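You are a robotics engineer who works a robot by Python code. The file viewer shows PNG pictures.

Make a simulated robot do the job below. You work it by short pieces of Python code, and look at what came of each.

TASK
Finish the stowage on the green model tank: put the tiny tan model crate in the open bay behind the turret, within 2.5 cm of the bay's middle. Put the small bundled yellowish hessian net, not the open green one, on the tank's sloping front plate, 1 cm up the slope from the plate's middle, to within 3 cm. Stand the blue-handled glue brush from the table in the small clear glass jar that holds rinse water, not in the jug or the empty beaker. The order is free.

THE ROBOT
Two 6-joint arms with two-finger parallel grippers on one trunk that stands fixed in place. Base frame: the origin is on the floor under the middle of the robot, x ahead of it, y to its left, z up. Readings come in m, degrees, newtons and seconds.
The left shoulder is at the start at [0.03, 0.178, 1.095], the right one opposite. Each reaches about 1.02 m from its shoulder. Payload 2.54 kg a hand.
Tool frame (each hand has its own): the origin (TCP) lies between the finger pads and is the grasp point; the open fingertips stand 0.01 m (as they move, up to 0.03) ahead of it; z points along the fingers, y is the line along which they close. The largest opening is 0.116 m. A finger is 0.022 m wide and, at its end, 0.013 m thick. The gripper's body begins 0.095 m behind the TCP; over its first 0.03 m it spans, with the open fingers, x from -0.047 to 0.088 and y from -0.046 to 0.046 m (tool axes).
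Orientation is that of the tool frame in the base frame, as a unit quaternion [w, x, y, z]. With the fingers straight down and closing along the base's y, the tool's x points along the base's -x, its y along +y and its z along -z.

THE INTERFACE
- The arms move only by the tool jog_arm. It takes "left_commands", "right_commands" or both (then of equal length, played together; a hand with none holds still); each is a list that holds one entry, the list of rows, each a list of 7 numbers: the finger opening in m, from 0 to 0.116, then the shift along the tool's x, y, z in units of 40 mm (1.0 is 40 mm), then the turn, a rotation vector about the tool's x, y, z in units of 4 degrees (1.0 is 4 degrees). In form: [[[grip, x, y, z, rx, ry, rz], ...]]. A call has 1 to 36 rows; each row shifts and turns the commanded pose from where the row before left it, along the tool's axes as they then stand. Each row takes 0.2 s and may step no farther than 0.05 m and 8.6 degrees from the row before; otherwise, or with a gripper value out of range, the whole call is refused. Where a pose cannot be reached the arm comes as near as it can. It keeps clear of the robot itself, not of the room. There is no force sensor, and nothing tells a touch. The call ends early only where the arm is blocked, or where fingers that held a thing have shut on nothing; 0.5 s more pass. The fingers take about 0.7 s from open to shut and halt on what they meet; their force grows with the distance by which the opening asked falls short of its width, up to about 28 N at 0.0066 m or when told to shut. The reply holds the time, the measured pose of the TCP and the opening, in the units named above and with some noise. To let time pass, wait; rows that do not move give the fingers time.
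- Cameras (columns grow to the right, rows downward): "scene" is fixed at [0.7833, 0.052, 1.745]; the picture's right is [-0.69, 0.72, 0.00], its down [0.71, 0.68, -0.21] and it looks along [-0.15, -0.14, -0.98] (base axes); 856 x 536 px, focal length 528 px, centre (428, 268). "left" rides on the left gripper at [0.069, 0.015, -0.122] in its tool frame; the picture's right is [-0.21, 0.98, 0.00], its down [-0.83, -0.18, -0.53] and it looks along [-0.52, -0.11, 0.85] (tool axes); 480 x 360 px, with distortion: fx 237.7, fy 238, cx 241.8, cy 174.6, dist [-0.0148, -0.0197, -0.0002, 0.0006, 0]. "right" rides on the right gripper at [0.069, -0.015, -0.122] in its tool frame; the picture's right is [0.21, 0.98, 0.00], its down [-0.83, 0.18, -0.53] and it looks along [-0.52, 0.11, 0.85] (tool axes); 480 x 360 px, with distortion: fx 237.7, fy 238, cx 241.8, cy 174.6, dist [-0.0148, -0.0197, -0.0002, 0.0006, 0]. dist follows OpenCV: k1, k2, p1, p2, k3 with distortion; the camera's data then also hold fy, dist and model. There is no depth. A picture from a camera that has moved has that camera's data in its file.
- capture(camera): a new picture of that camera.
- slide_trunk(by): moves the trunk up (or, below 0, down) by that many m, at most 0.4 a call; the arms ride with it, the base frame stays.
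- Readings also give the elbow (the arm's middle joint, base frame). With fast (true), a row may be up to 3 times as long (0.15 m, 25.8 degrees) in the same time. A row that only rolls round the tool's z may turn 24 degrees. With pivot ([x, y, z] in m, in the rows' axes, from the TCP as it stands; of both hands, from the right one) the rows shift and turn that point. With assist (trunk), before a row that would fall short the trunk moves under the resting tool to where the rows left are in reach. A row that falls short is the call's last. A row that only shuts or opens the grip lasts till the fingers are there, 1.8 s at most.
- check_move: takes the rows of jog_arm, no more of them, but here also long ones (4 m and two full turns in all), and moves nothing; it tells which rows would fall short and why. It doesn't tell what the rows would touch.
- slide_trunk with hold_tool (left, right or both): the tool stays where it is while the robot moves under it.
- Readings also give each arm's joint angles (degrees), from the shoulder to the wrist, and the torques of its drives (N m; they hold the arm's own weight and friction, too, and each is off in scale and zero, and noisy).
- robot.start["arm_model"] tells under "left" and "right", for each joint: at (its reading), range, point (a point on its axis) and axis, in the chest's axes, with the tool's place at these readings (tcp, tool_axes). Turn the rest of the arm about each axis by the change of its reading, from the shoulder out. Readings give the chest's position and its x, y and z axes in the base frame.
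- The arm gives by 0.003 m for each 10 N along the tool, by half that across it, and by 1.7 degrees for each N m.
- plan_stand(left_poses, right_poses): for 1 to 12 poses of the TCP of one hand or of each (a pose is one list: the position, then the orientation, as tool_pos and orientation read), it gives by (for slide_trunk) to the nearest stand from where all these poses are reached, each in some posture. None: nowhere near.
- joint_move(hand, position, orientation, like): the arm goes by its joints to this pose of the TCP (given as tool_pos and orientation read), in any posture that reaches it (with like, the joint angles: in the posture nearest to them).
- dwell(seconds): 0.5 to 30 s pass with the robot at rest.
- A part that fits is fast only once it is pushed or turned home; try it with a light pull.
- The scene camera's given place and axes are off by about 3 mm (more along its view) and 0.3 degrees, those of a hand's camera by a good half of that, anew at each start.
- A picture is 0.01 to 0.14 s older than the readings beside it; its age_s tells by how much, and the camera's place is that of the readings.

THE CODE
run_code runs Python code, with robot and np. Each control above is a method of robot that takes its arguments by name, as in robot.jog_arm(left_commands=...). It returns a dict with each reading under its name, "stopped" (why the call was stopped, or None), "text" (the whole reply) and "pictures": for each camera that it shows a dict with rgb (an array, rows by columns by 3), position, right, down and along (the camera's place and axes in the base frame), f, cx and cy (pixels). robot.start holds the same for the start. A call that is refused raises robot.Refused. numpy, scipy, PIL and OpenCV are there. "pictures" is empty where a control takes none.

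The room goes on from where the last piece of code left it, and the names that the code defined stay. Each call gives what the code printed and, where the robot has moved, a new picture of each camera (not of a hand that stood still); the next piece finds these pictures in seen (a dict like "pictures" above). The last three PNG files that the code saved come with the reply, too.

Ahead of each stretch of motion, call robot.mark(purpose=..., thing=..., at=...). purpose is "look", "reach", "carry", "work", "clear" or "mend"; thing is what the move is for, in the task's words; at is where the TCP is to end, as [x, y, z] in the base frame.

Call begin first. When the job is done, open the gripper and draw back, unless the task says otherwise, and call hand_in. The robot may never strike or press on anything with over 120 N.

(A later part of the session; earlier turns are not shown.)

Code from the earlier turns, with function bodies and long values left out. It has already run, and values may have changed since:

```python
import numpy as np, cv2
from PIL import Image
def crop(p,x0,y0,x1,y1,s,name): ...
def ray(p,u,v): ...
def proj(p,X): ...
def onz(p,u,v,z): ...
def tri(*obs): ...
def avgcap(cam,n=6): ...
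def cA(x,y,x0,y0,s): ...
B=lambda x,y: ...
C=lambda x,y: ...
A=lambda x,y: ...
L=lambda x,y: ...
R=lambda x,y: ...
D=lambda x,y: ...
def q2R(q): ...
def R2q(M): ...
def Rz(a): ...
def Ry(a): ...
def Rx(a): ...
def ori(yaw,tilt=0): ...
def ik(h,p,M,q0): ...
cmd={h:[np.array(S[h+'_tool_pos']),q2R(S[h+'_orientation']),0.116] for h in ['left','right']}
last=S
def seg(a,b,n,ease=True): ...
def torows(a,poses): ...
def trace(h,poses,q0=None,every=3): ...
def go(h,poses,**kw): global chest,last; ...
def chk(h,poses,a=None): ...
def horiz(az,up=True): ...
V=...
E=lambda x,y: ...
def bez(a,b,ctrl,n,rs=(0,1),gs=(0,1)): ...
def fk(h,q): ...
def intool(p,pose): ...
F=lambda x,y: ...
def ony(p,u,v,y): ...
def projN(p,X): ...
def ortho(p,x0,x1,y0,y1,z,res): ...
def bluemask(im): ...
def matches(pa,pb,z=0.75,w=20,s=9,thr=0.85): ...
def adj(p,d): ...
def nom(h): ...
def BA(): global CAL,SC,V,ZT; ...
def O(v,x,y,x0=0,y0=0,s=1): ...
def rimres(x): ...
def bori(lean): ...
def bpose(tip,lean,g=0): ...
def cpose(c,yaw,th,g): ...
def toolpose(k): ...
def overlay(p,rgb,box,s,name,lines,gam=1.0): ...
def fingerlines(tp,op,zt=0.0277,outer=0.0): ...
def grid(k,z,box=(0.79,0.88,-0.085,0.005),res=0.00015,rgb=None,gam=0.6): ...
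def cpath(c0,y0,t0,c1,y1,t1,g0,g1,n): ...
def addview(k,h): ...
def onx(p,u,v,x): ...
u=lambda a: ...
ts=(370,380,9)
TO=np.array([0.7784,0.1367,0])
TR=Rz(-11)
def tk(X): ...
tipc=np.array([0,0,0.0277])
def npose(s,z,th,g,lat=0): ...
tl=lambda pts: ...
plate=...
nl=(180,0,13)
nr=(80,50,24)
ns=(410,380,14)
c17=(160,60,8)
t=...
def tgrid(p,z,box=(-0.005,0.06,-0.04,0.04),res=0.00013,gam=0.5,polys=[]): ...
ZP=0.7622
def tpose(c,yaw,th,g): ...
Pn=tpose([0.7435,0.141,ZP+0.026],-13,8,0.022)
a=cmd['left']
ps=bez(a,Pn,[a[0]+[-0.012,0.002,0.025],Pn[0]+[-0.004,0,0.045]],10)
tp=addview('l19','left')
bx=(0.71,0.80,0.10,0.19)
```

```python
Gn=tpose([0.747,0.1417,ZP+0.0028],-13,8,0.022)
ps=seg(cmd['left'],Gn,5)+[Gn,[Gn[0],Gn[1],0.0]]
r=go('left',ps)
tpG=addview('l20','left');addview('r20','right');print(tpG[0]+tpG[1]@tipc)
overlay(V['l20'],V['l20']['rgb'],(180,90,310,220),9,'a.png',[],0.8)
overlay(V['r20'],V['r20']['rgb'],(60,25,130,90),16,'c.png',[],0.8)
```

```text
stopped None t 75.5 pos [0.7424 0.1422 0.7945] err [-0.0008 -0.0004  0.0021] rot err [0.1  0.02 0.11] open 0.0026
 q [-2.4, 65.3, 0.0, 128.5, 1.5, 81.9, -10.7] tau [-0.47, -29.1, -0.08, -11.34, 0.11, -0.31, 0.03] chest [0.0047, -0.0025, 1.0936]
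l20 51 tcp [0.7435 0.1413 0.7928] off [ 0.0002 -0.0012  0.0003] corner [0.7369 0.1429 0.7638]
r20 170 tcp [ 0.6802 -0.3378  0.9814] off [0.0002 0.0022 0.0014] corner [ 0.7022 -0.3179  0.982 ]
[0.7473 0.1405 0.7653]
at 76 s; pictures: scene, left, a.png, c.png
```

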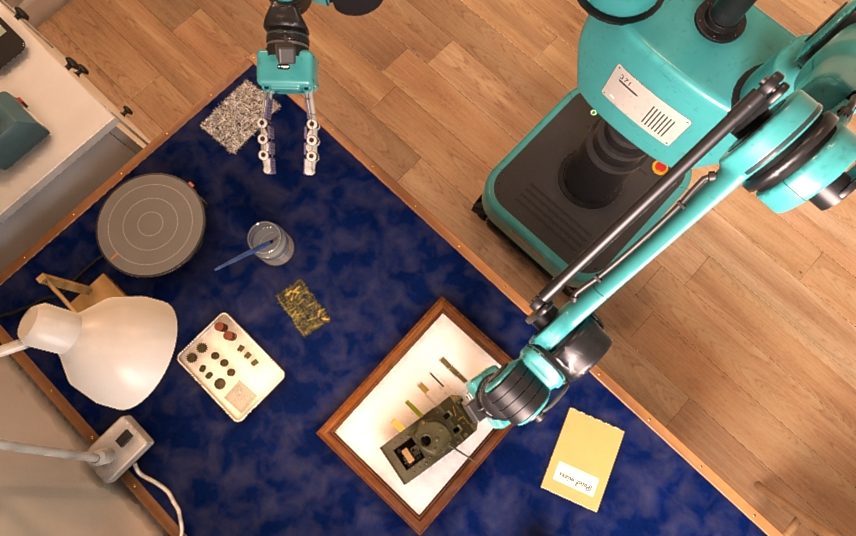

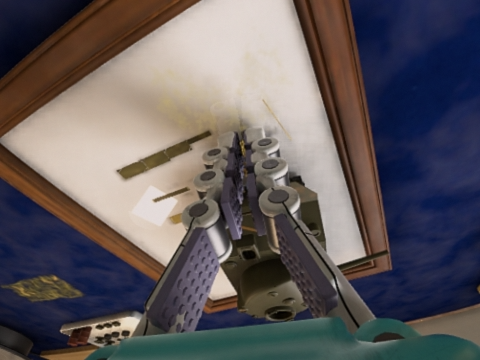

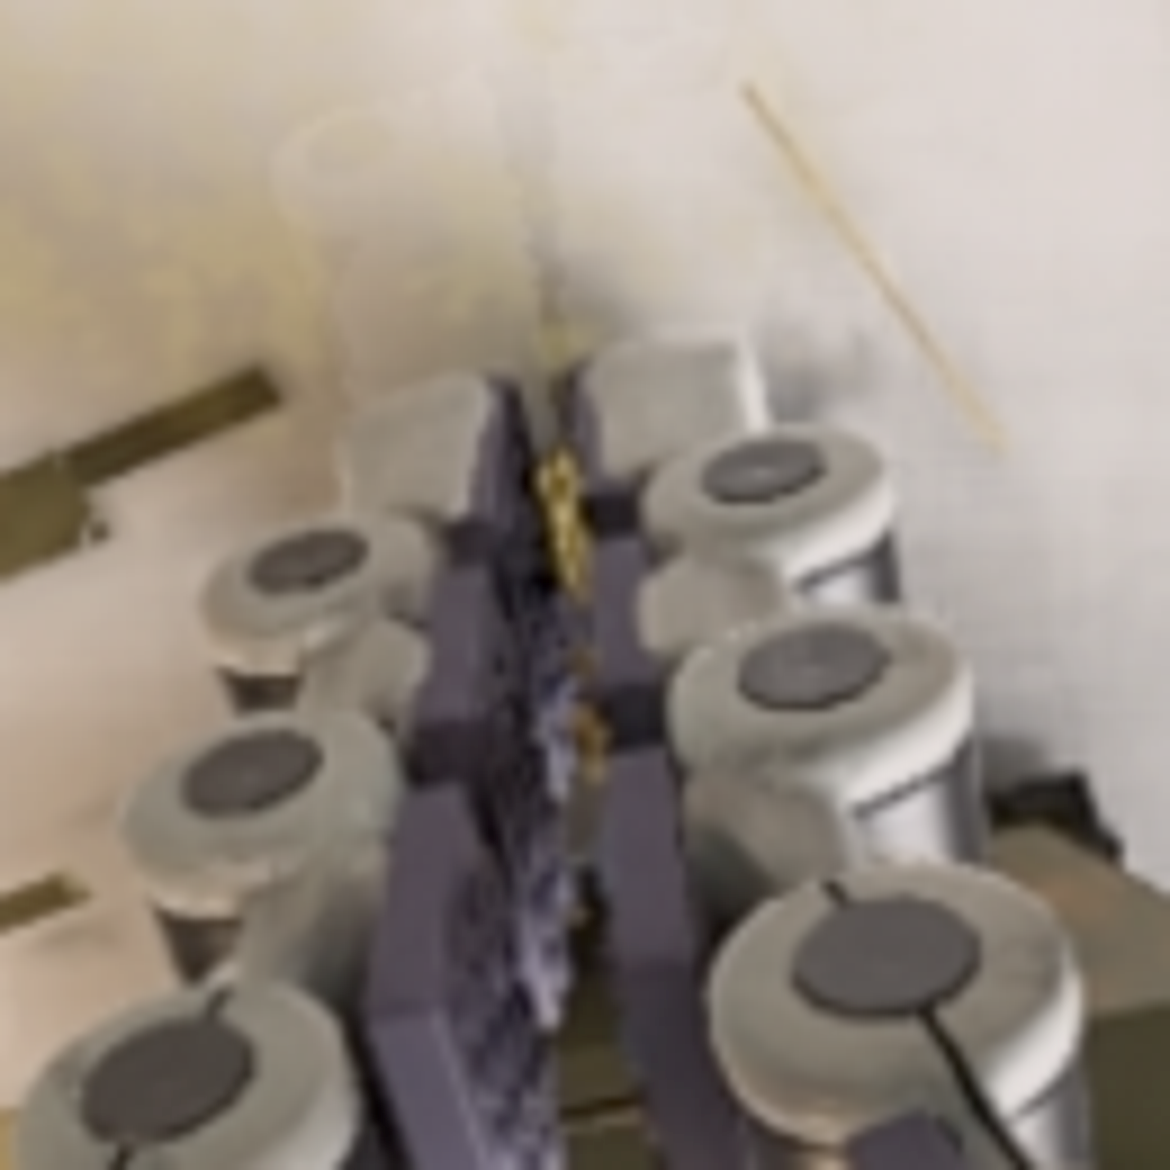

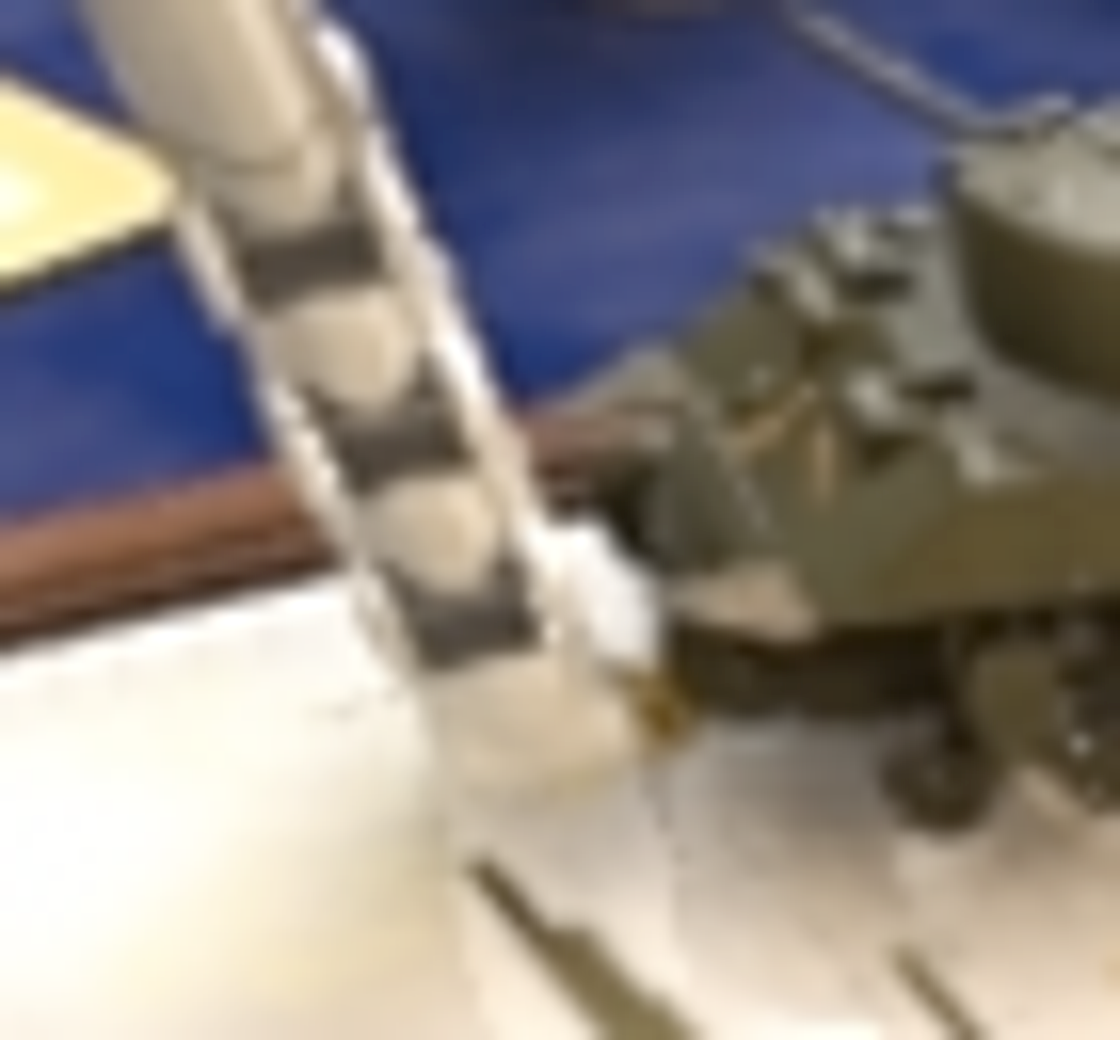

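```python
psi=42
comT=np.array([0.0205,-0.0058]);tc=comT-0.008*u(psi)
Wc=TO+TR@np.r_[tc,0.8178]
offN=np.array([-0.0003,-0.001,0.0012])
Hn=tpose(Wc-offN+[-0.002,0,0.017],-11+psi,8,0)
a=cmd['left'];bk=np.r_[-u(-13),0]
p1=[[a[0]+bk*d+[0,0,z],a[1],0] for d,z in [(0.002,0.002),(0.007,0.005),(0.011,0.012)]]
ps=p1+bez(p1[-1],Hn,[p1[-1][0]+bk*0.006+[0,0,0.055],Hn[0]+[-0.025,0,0.022]],12,rs=(0.2,0.95))
netT=[np.array([-0.023,0,0.026]),np.array([-0.016,0,0.033])]
for p,M,_ in ps: print(tk(p+M@netT[0]),tk(p+M@netT[1]),tk(p+M@np.array([-0.011,-0.015,0.029])))
fin=tpose(Wc-offN,-11+psi,8,0)
chk('left',ps+[fin])
assert 'every row' in robot.check_move(left_commands=[torows(cmd['left'],ps+[fin])])['text']
robot.mark(purpose='mend',thing='small bundled yellowish hessian net',at=list(map(float,fin[0])))
r=go('left',ps)
tp=addview('l21','left');addview('r21','right');print(tk(tp[0]+tp[1]@tipc));s12=avgcap('scene')
overlay(V['l21'],V['l21']['rgb'],(160,60,320,200),8,'a.png',plate,0.6)
overlay(V['r21'],V['r21']['rgb'],(85,10,155,70),17,'b.png',plate,0.7)
overlay(SC,s12['rgb'],(410,380,490,450),14,'c.png',plate,0.7)
```

```text
[-0.0113 -0.0018  0.7719] [-0.0172 -0.0016  0.764 ] [-0.0232 -0.0164  0.7672]
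[-0.0162 -0.0016  0.7749] [-0.0222 -0.0014  0.767 ] [-0.0282 -0.0162  0.7702]
[-0.0202 -0.0015  0.7819] [-0.0262 -0.0013  0.774 ] [-0.0322 -0.0161  0.7772]
[-0.0208 -0.0016  0.7901] [-0.0268 -0.0014  0.7822] [-0.0328 -0.0162  0.7855]
[-0.0206 -0.0021  0.8004] [-0.0266 -0.0019  0.7924] [-0.0326 -0.0167  0.7957]
[-0.0189 -0.0031  0.8114] [-0.0249 -0.0029  0.8035] [-0.0309 -0.0178  0.8068]
[-0.0155 -0.0023  0.8221] [-0.0215 -0.0027  0.8142] [-0.026  -0.018   0.8175]
[-0.0106 -0.0018  0.8316] [-0.0165 -0.0028  0.8237] [-0.0194 -0.0185  0.827 ]
[-0.0044 -0.0014  0.8391] [-0.0102 -0.003   0.8312] [-0.0114 -0.019   0.8344]
[ 0.0024 -0.001   0.844 ] [-0.0031 -0.0032  0.8361] [-0.0027 -0.0192  0.8394]
[ 0.0094 -0.0003  0.8464] [ 0.0041 -0.003   0.8385] [ 0.0062 -0.0189  0.8418]
[0.0158 0.0008 0.8464] [ 0.0108 -0.0024  0.8385] [ 0.0144 -0.018   0.8417]
[0.0213 0.0023 0.8445] [ 0.0166 -0.0014  0.8366] [ 0.0215 -0.0166  0.8398]
[0.0256 0.004  0.8415] [0.0211 0.     0.8336] [ 0.0271 -0.0148  0.8369]
[0.0294 0.0046 0.8385] [0.025  0.0006 0.8306] [ 0.031  -0.0142  0.8338]
max step 0.017117242768623708 6.077160493827166 16
every row is in reach
stopped None t 78.9 pos [0.7839 0.1218 0.8615] err [-0.0017 -0.0002  0.0005] rot err [ 0.04  0.04 -0.19] open 0.0026
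 q [-5.8, 66.6, 0.0, 112.9, -4.7, 83.5, 36.9] tau [-0.11, -30.45, -0.15, -12.79, -0.11, -0.36, 0.16] chest [0.005, -0.0026, 1.0935]
l21 60 tcp [0.7841 0.121  0.8617] off [-0.0015 -0.001   0.0007] corner [0.7782 0.1176 0.8328]
r21 169 tcp [ 0.6802 -0.3378  0.9815] off [0.0002 0.0022 0.0015] corner [ 0.7022 -0.3179  0.9821]
[ 0.0114 -0.0117  0.8343]
at 79 s; pictures: scene, left, a.png, b.png, c.png
```

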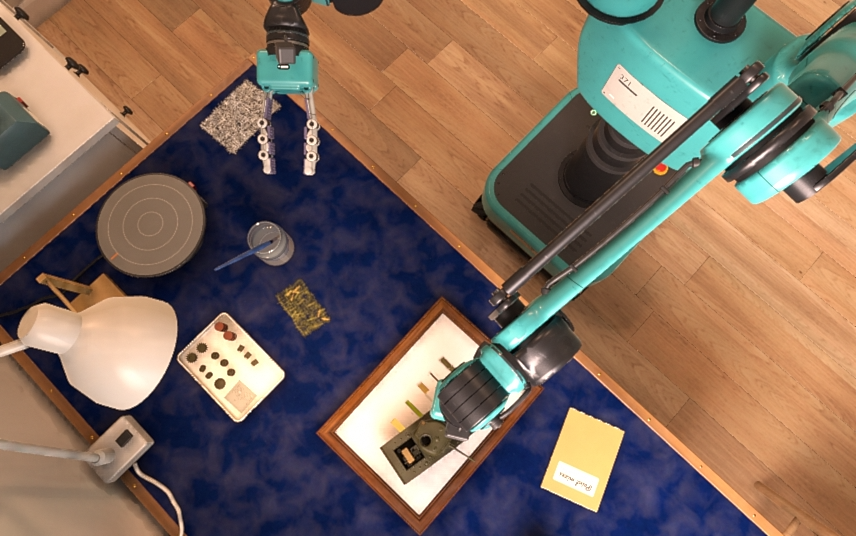

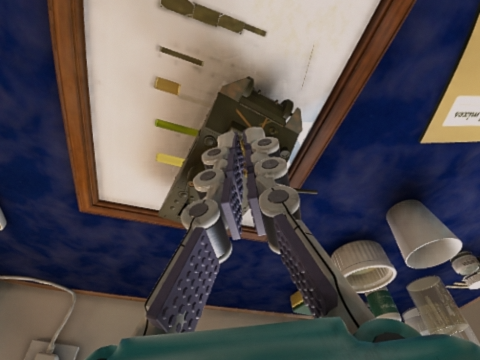

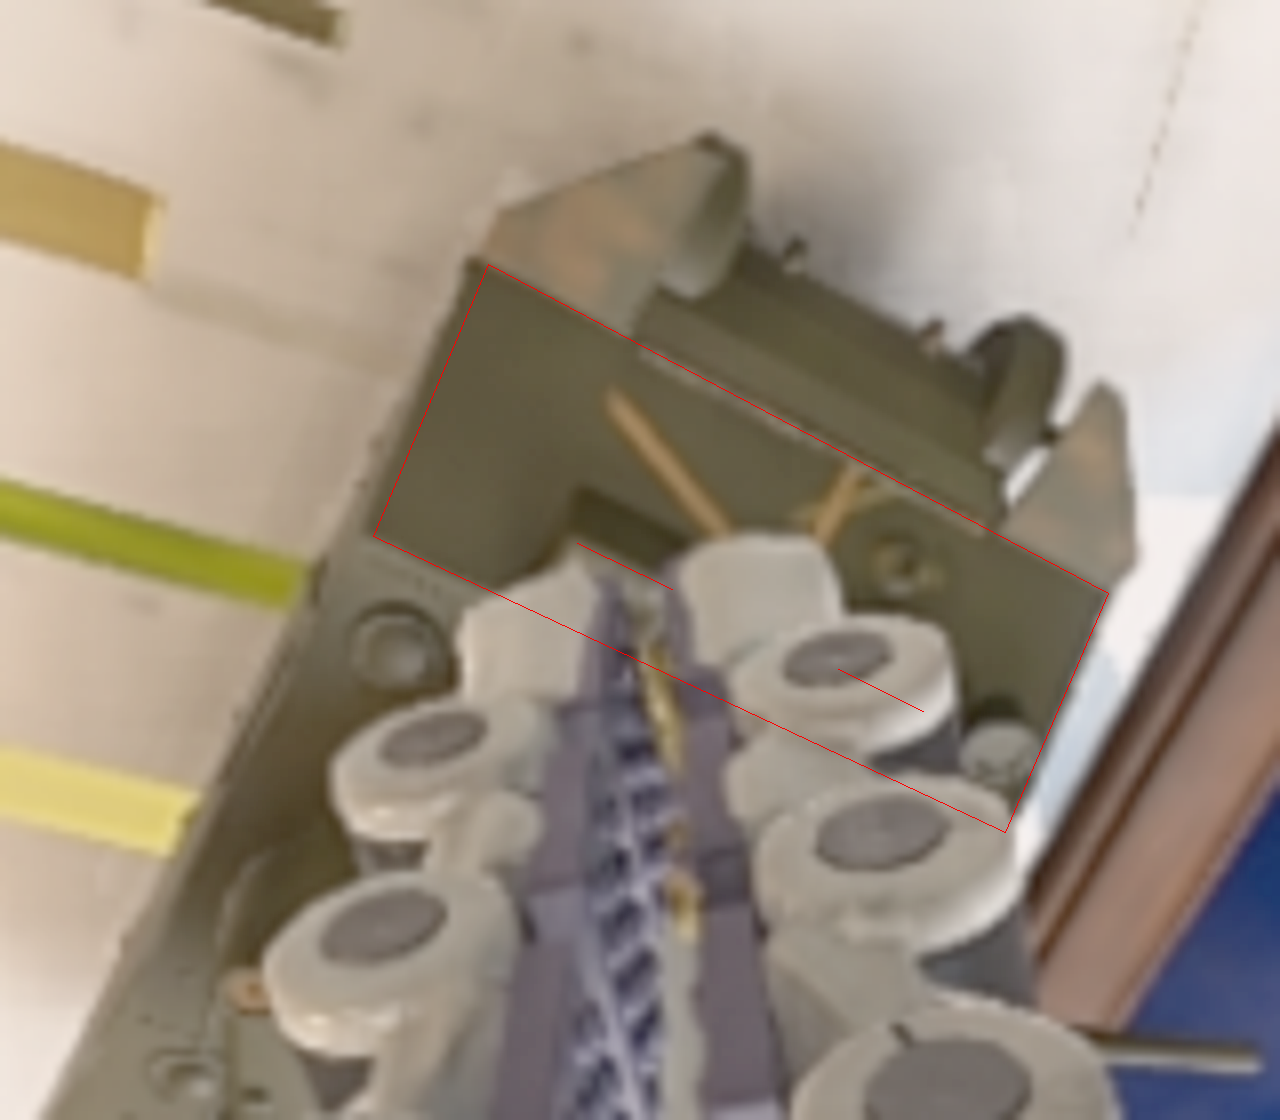

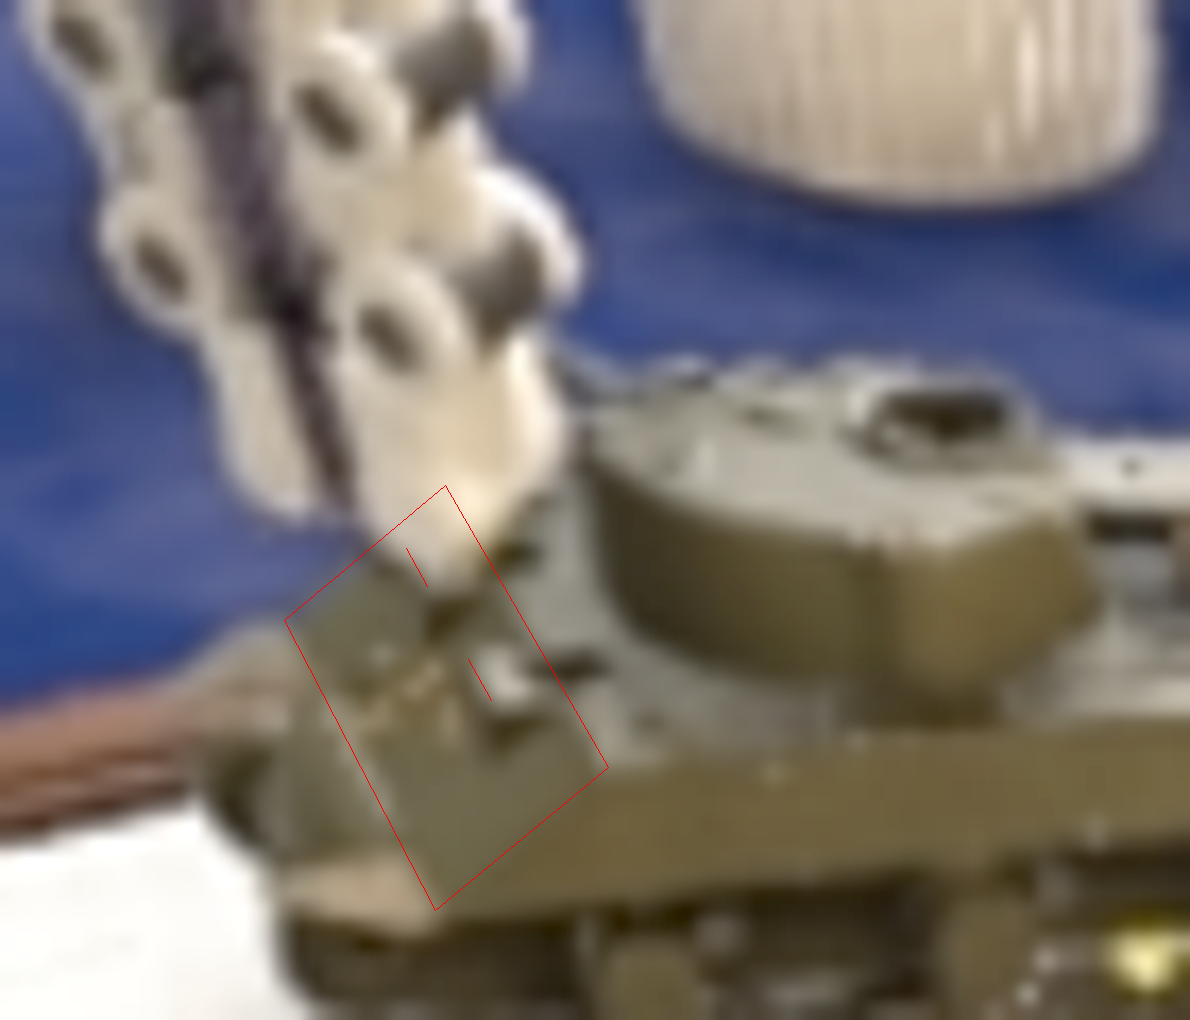

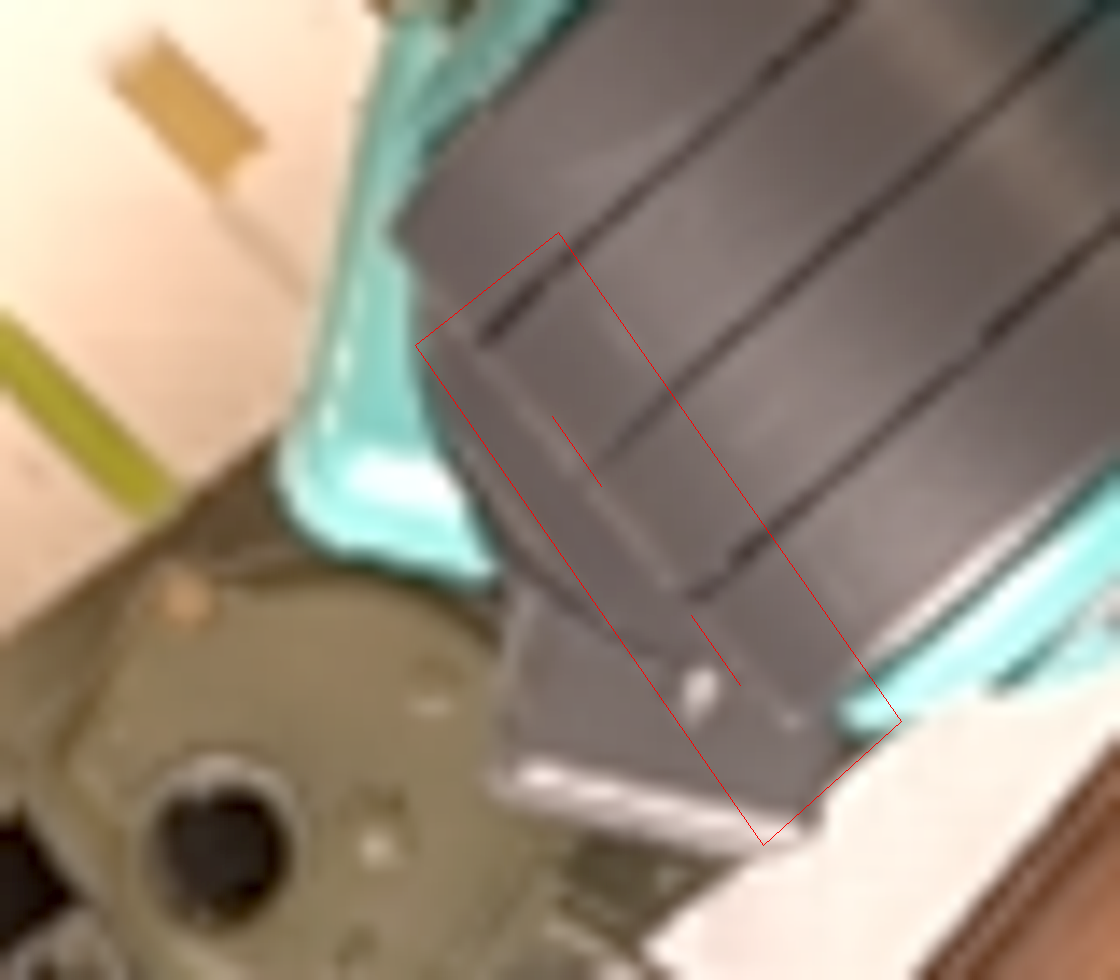

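```python
comT=np.array([0.021,-0.0072]);tc=comT-0.0085*u(psi)
Wc=TO+TR@np.r_[tc,0.8176]
offN=np.array([-0.0015,-0.0006,0.0008])
fin=tpose(Wc-offN,-11+psi,8,0)
r=go('left',bez(cmd['left'],fin,[fin[0]+[-0.001,0,0.008]],6))
tp=addview('l22','left');addview('r22','right');print(tk(tp[0]+tp[1]@tipc),tc)
overlay(V['l22'],V['l22']['rgb'],(160,60,320,200),8,'a.png',plate,0.6)
overlay(V['r22'],V['r22']['rgb'],(85,10,155,70),17,'b.png',plate,0.7)
```

```text
stopped None t 80.6 pos [0.7886 0.1188 0.8451] err [ 0.0001 -0.0011  0.0009] rot err [-0.04 -0.1  -0.2 ] open 0.0026
 q [-5.9, 68.9, 0.0, 113.5, -4.8, 83.4, 37.0] tau [0.09, -31.58, 0.08, -12.64, -0.07, -0.33, 0.07] chest [0.0049, -0.0027, 1.0935]
l22 57 tcp [0.7882 0.1192 0.8447] off [-0.0003 -0.0006  0.0004] corner [0.7824 0.1158 0.8157]
r22 169 tcp [ 0.6801 -0.3378  0.9815] off [0.0001 0.0022 0.0015] corner [ 0.7021 -0.3179  0.9821]
[ 0.0158 -0.0127  0.8172] [ 0.0147 -0.0129]
at 82 s; pictures: scene, left, a.png, b.png
```

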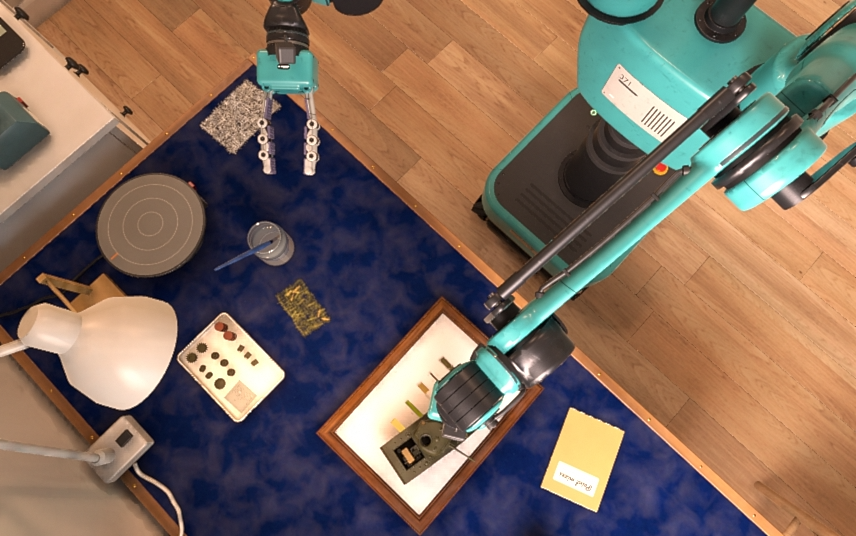

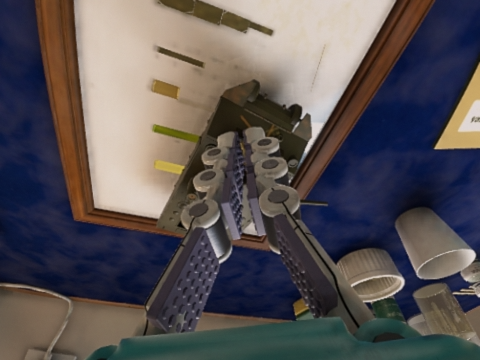

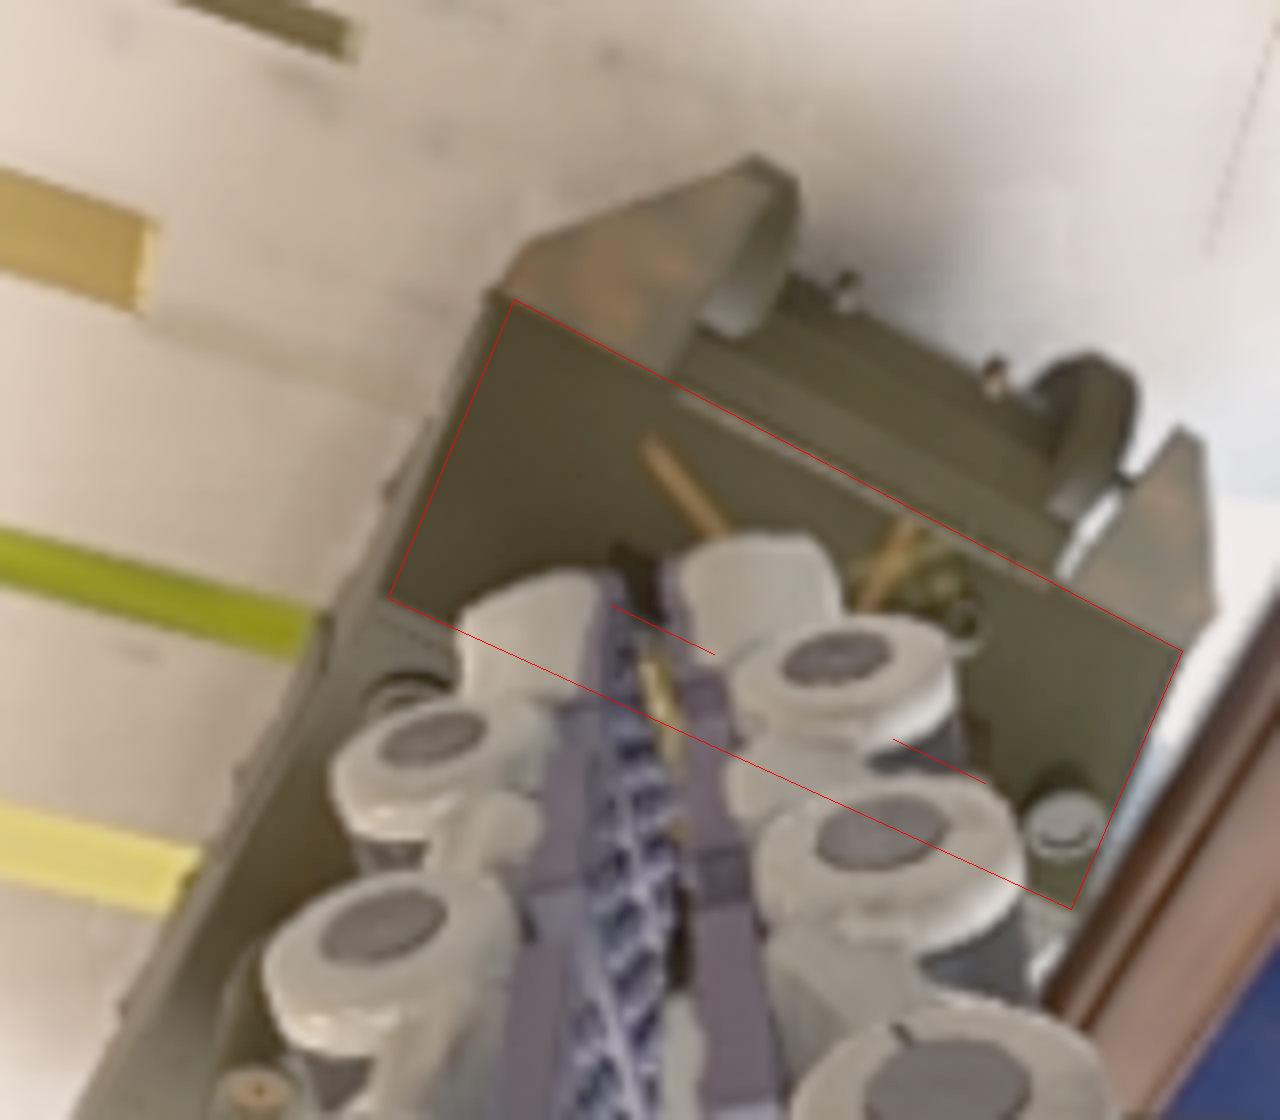

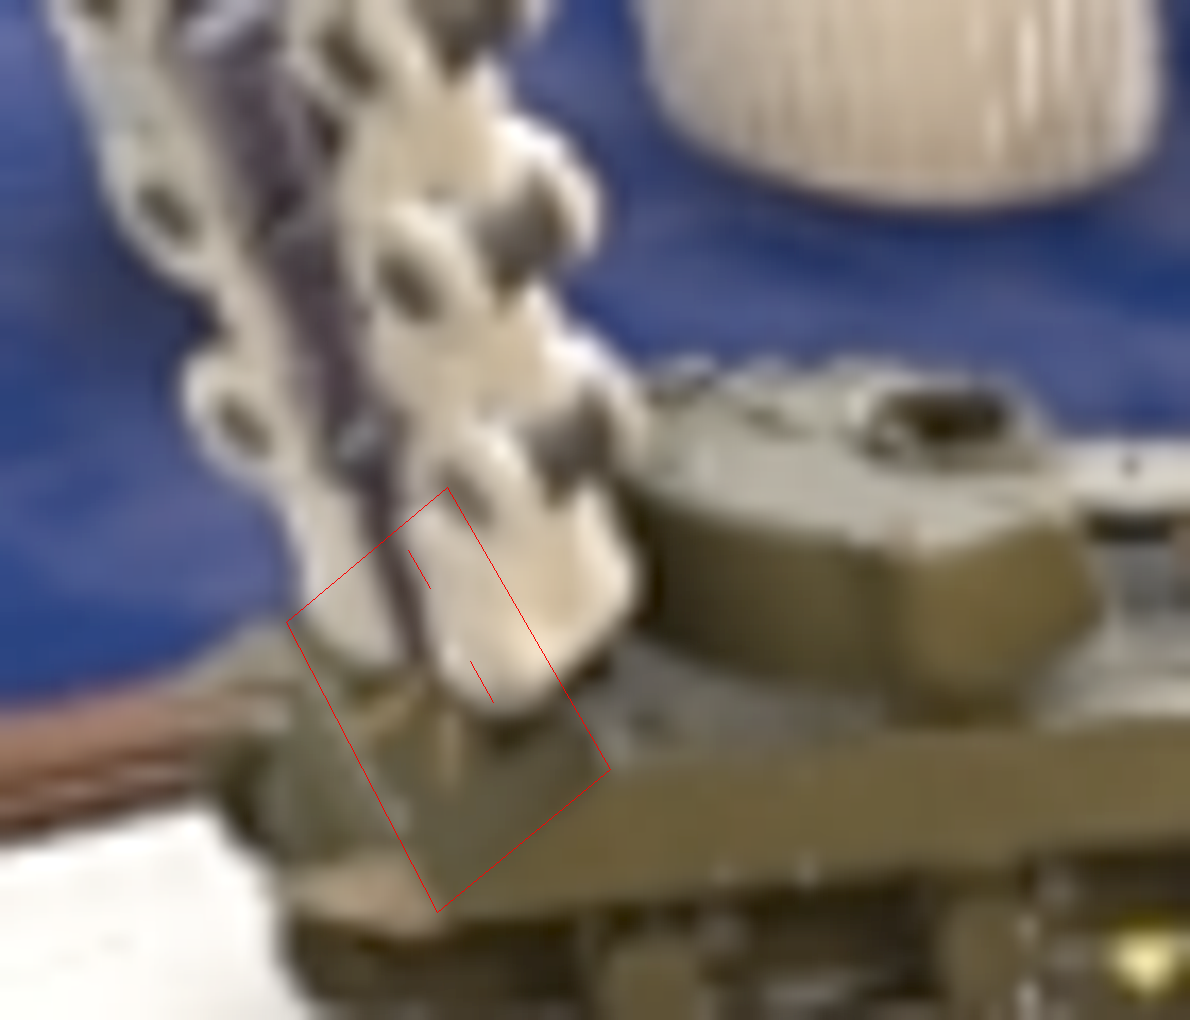

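```python
robot.mark(purpose='clear',thing='small bundled yellowish hessian net',at=list(map(float,fin[0])))
r=go('left',[[fin[0],fin[1],g_] for g_ in (0.008,0.014)])
tp=addview('l23','left');addview('r23','right');print(tk(tp[0]+tp[1]@tipc),tc)
overlay(V['l23'],V['l23']['rgb'],(160,70,320,210),8,'a.png',plate,0.6)
overlay(V['r23'],V['r23']['rgb'],(85,10,155,70),17,'b.png',plate,0.7)
```

```text
stopped None t 82.7 pos [0.789  0.1189 0.8447] err [ 0.0005 -0.001   0.0005] rot err [-0.02  0.14  0.28] open 0.014
 q [-5.9, 69.2, 0.0, 113.3, -4.9, 83.6, 37.4] tau [-0.31, -30.72, -0.06, -12.75, -0.12, -0.25, 0.04] chest [0.0049, -0.0027, 1.0935]
l23 45 tcp [0.7888 0.12   0.8448] off [0.0002 0.0001 0.0006] corner [0.7829 0.1165 0.8159]
r23 171 tcp [ 0.6802 -0.3378  0.9815] off [0.0002 0.0022 0.0015] corner [ 0.7022 -0.3179  0.9821]
[ 0.0161 -0.0118  0.8174] [ 0.0147 -0.0129]
at 83 s; pictures: scene, left, a.png, b.png
```

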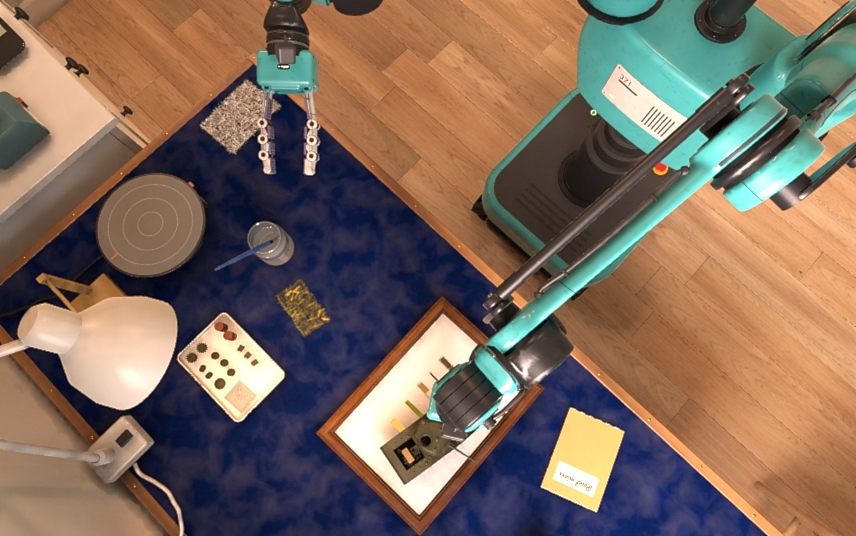

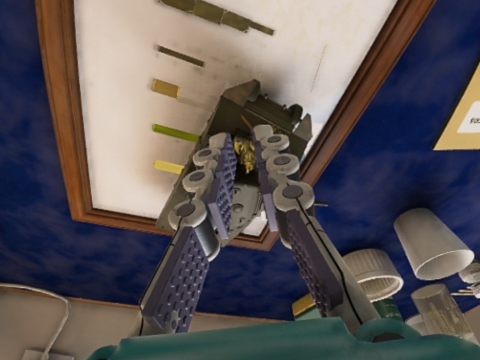

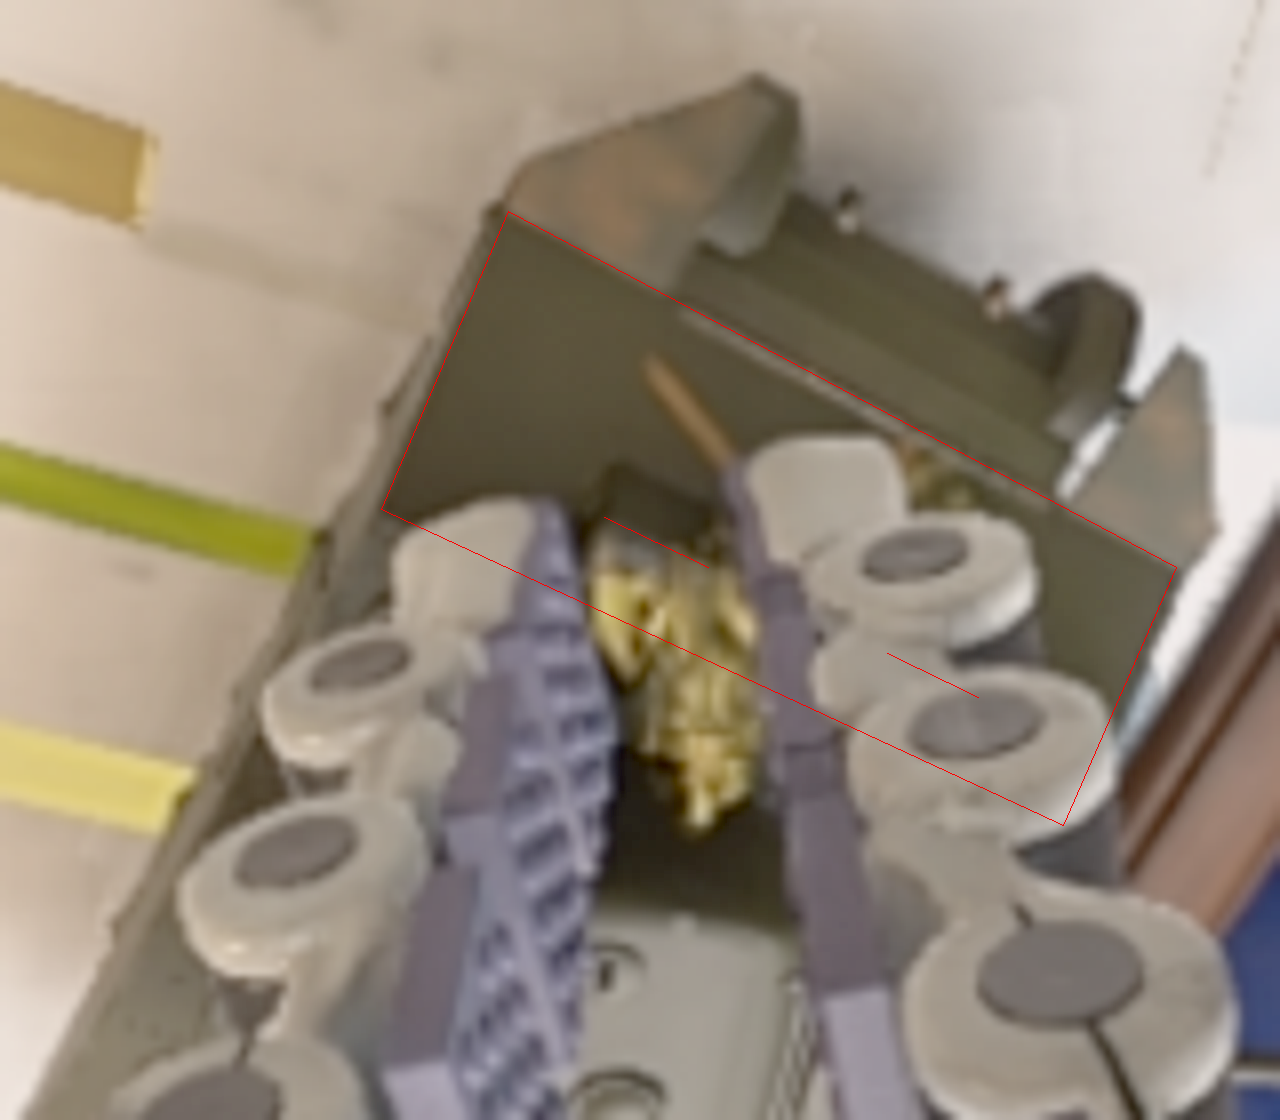

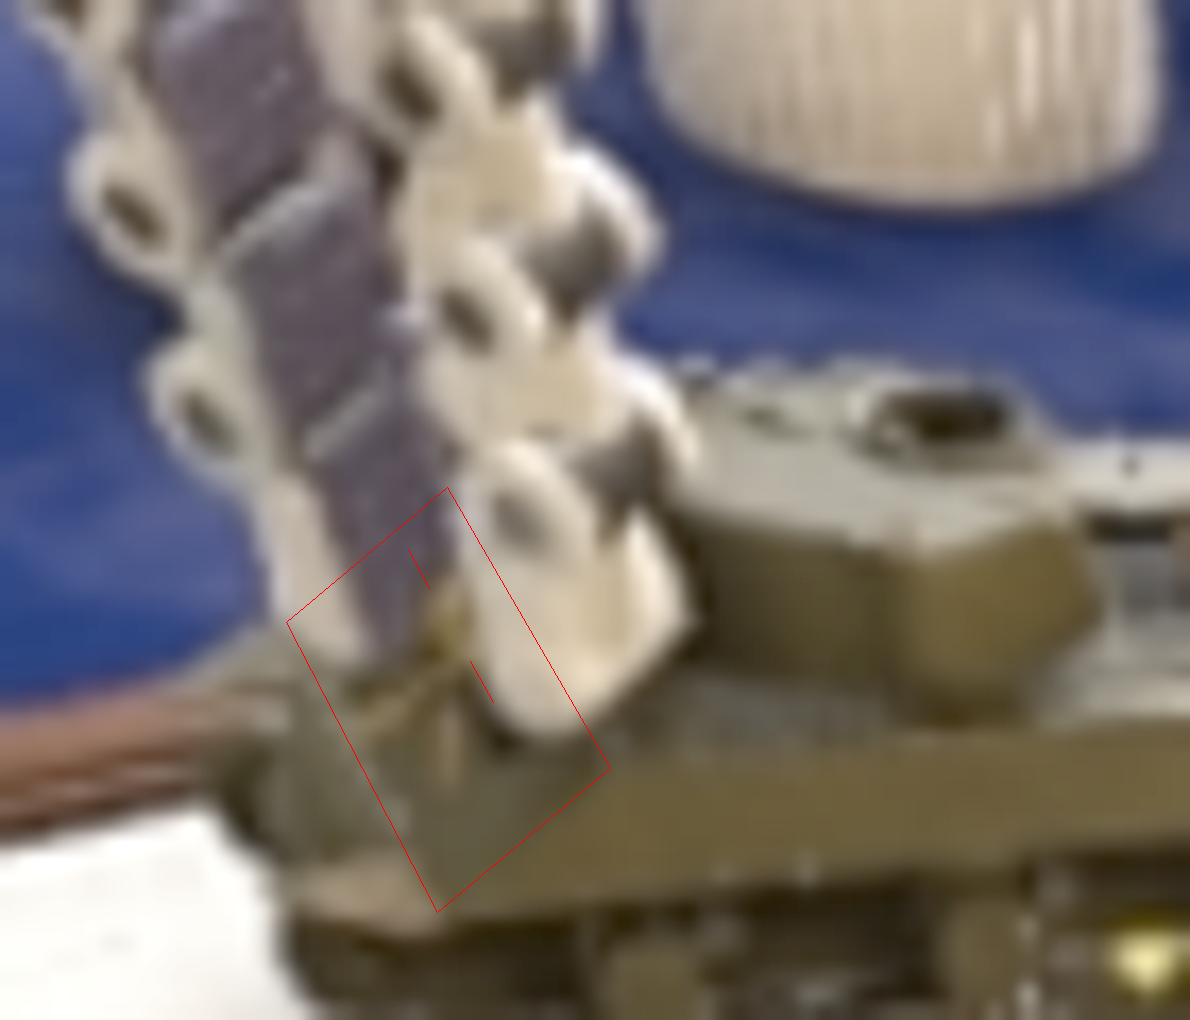

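```python
a=cmd['left']
r=go('left',[[a[0]+a[1][:,1]*d,a[1],0.014] for d in (0.001,0.002,0.003)])
tp=addview('l24','left');addview('r24','right');print(tk(tp[0]+tp[1]@tipc),tc)
def two(k1,k2,box,s,name,gam=0.6):
    ims=[np.array(Image.fromarray(V[k]['rgb']).crop(box).resize(((box[2]-box[0])*s,(box[3]-box[1])*s),Image.BICUBIC)) for k in (k1,k2)]
    Image.fromarray((255*(np.hstack(ims)/255.)**gam).astype(np.uint8)).save(name)
two('l23','l24',(215,110,285,195),11,'a.png');two('r23','r24',(95,28,135,62),19,'b.png')
```

```text
stopped None t 83.5 pos [0.7877 0.1208 0.8451] err [ 0.0007 -0.0016  0.0009] rot err [-0.02  0.14  0.28] open 0.014
 q [-5.8, 68.9, 0.0, 113.6, -4.9, 83.6, 37.3] tau [0.05, -31.15, 0.07, -12.33, -0.08, -0.31, 0.02] chest [0.0048, -0.0026, 1.0936]
l24 59 tcp [0.7876 0.1206 0.845 ] off [ 0.0006 -0.0019  0.0008] corner [0.7817 0.1171 0.8161]
r24 171 tcp [ 0.6801 -0.3378  0.9815] off [0.0001 0.0022 0.0015] corner [ 0.7021 -0.3179  0.9821]
[ 0.0148 -0.0115  0.8175] [ 0.0147 -0.0129]
at 84 s; pictures: scene, a.png, b.png
```

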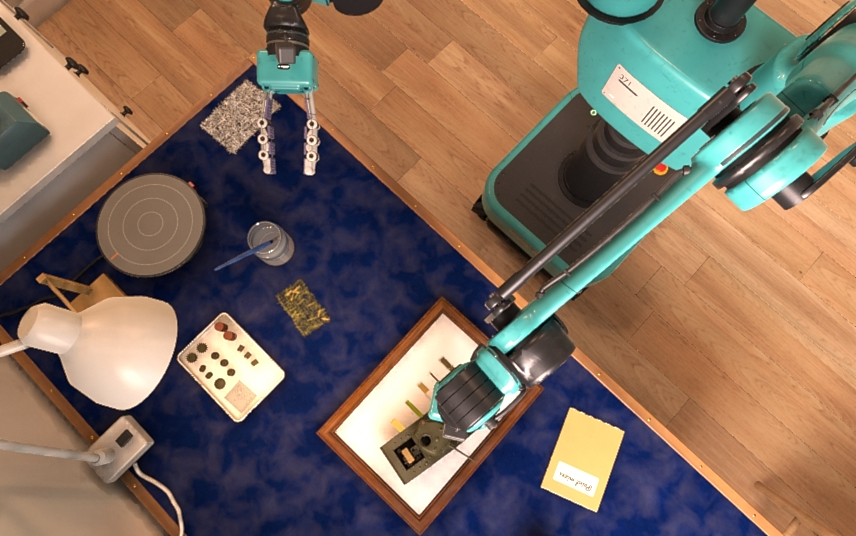

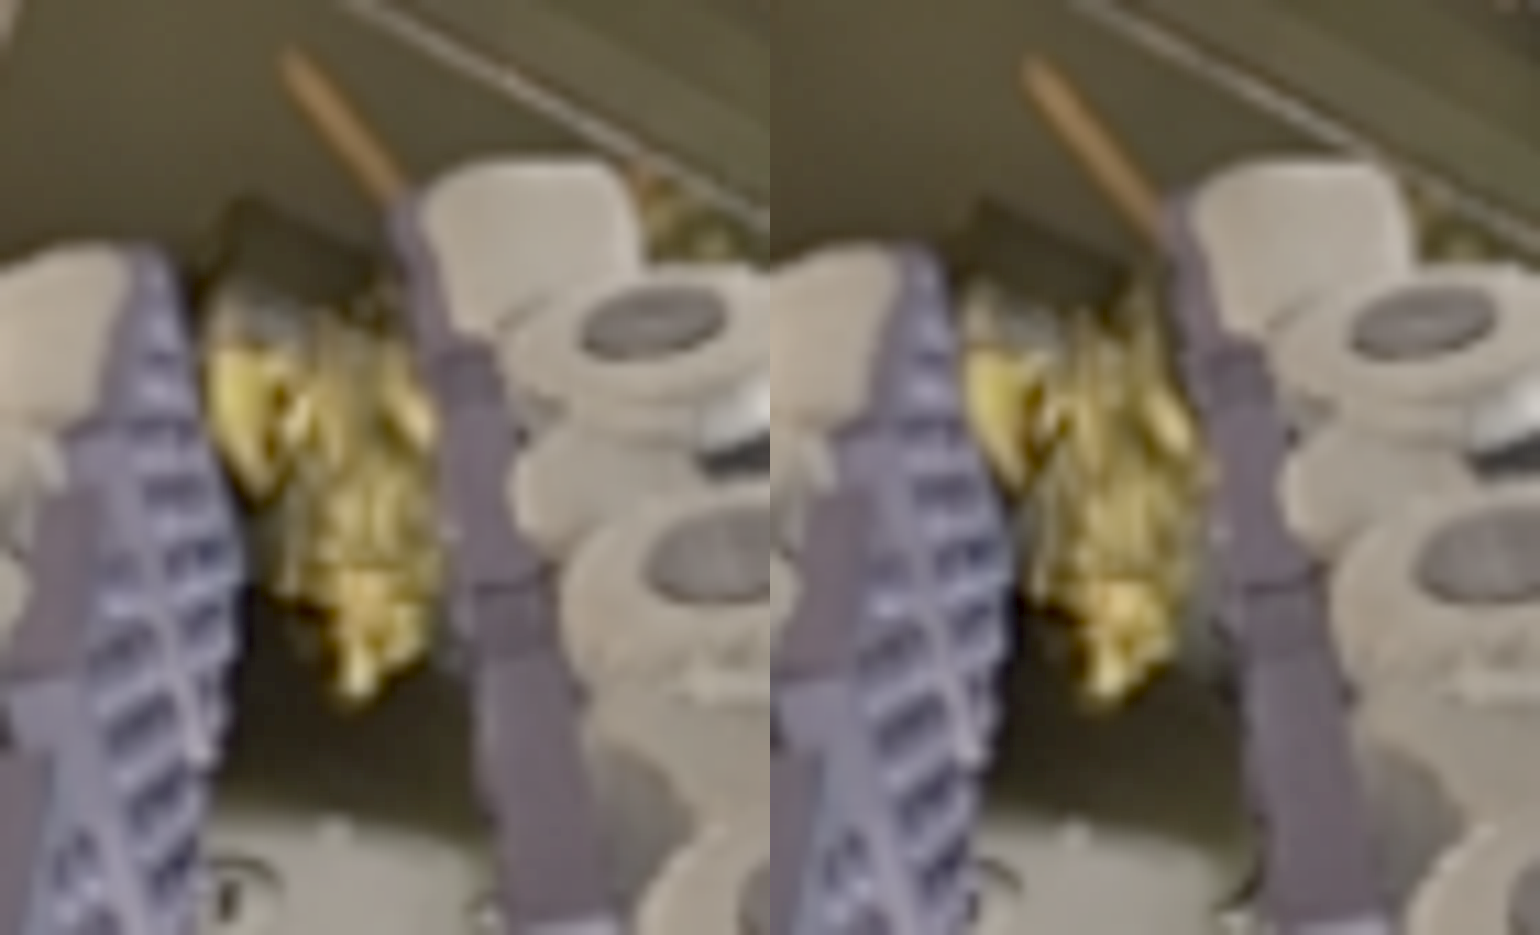

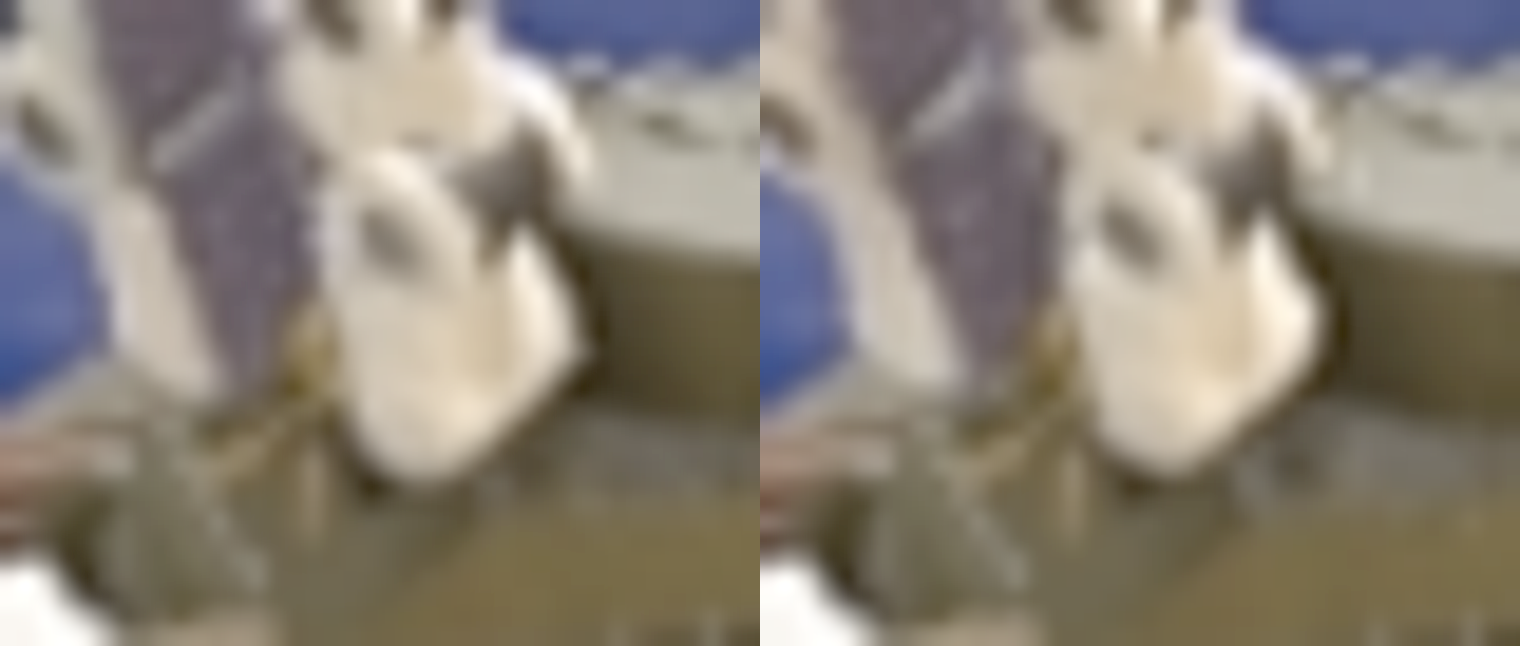

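```python
a=cmd['left']
r=go('left',[[a[0],a[1],0.018]])
tp=addview('l25','left');addview('r25','right');print(tk(tp[0]+tp[1]@tipc),tc)
two('l24','l25',(215,110,285,195),11,'a.png');two('r24','r25',(95,28,135,62),19,'b.png')
```

```text
stopped None t 84.3 pos [0.7872 0.1201 0.8462] err [ 0.0002 -0.0023  0.002 ] rot err [0.12 0.06 0.29] open 0.0182
 q [-5.8, 68.5, 0.0, 113.9, -4.7, 83.4, 37.3] tau [-0.85, -30.24, -0.18, -12.78, -0.18, -0.18, 0.14] chest [0.0049, -0.0027, 1.0935]
l25 45 tcp [0.7867 0.121  0.8453] off [-0.0003 -0.0014  0.001 ] corner [0.781  0.1175 0.8163]
r25 171 tcp [ 0.6802 -0.3379  0.9815] off [0.0002 0.0021 0.0015] corner [ 0.7022 -0.318   0.982 ]
[ 0.014  -0.0112  0.8178] [ 0.0147 -0.0129]
at 84 s; pictures: scene, left, a.png, b.png
```

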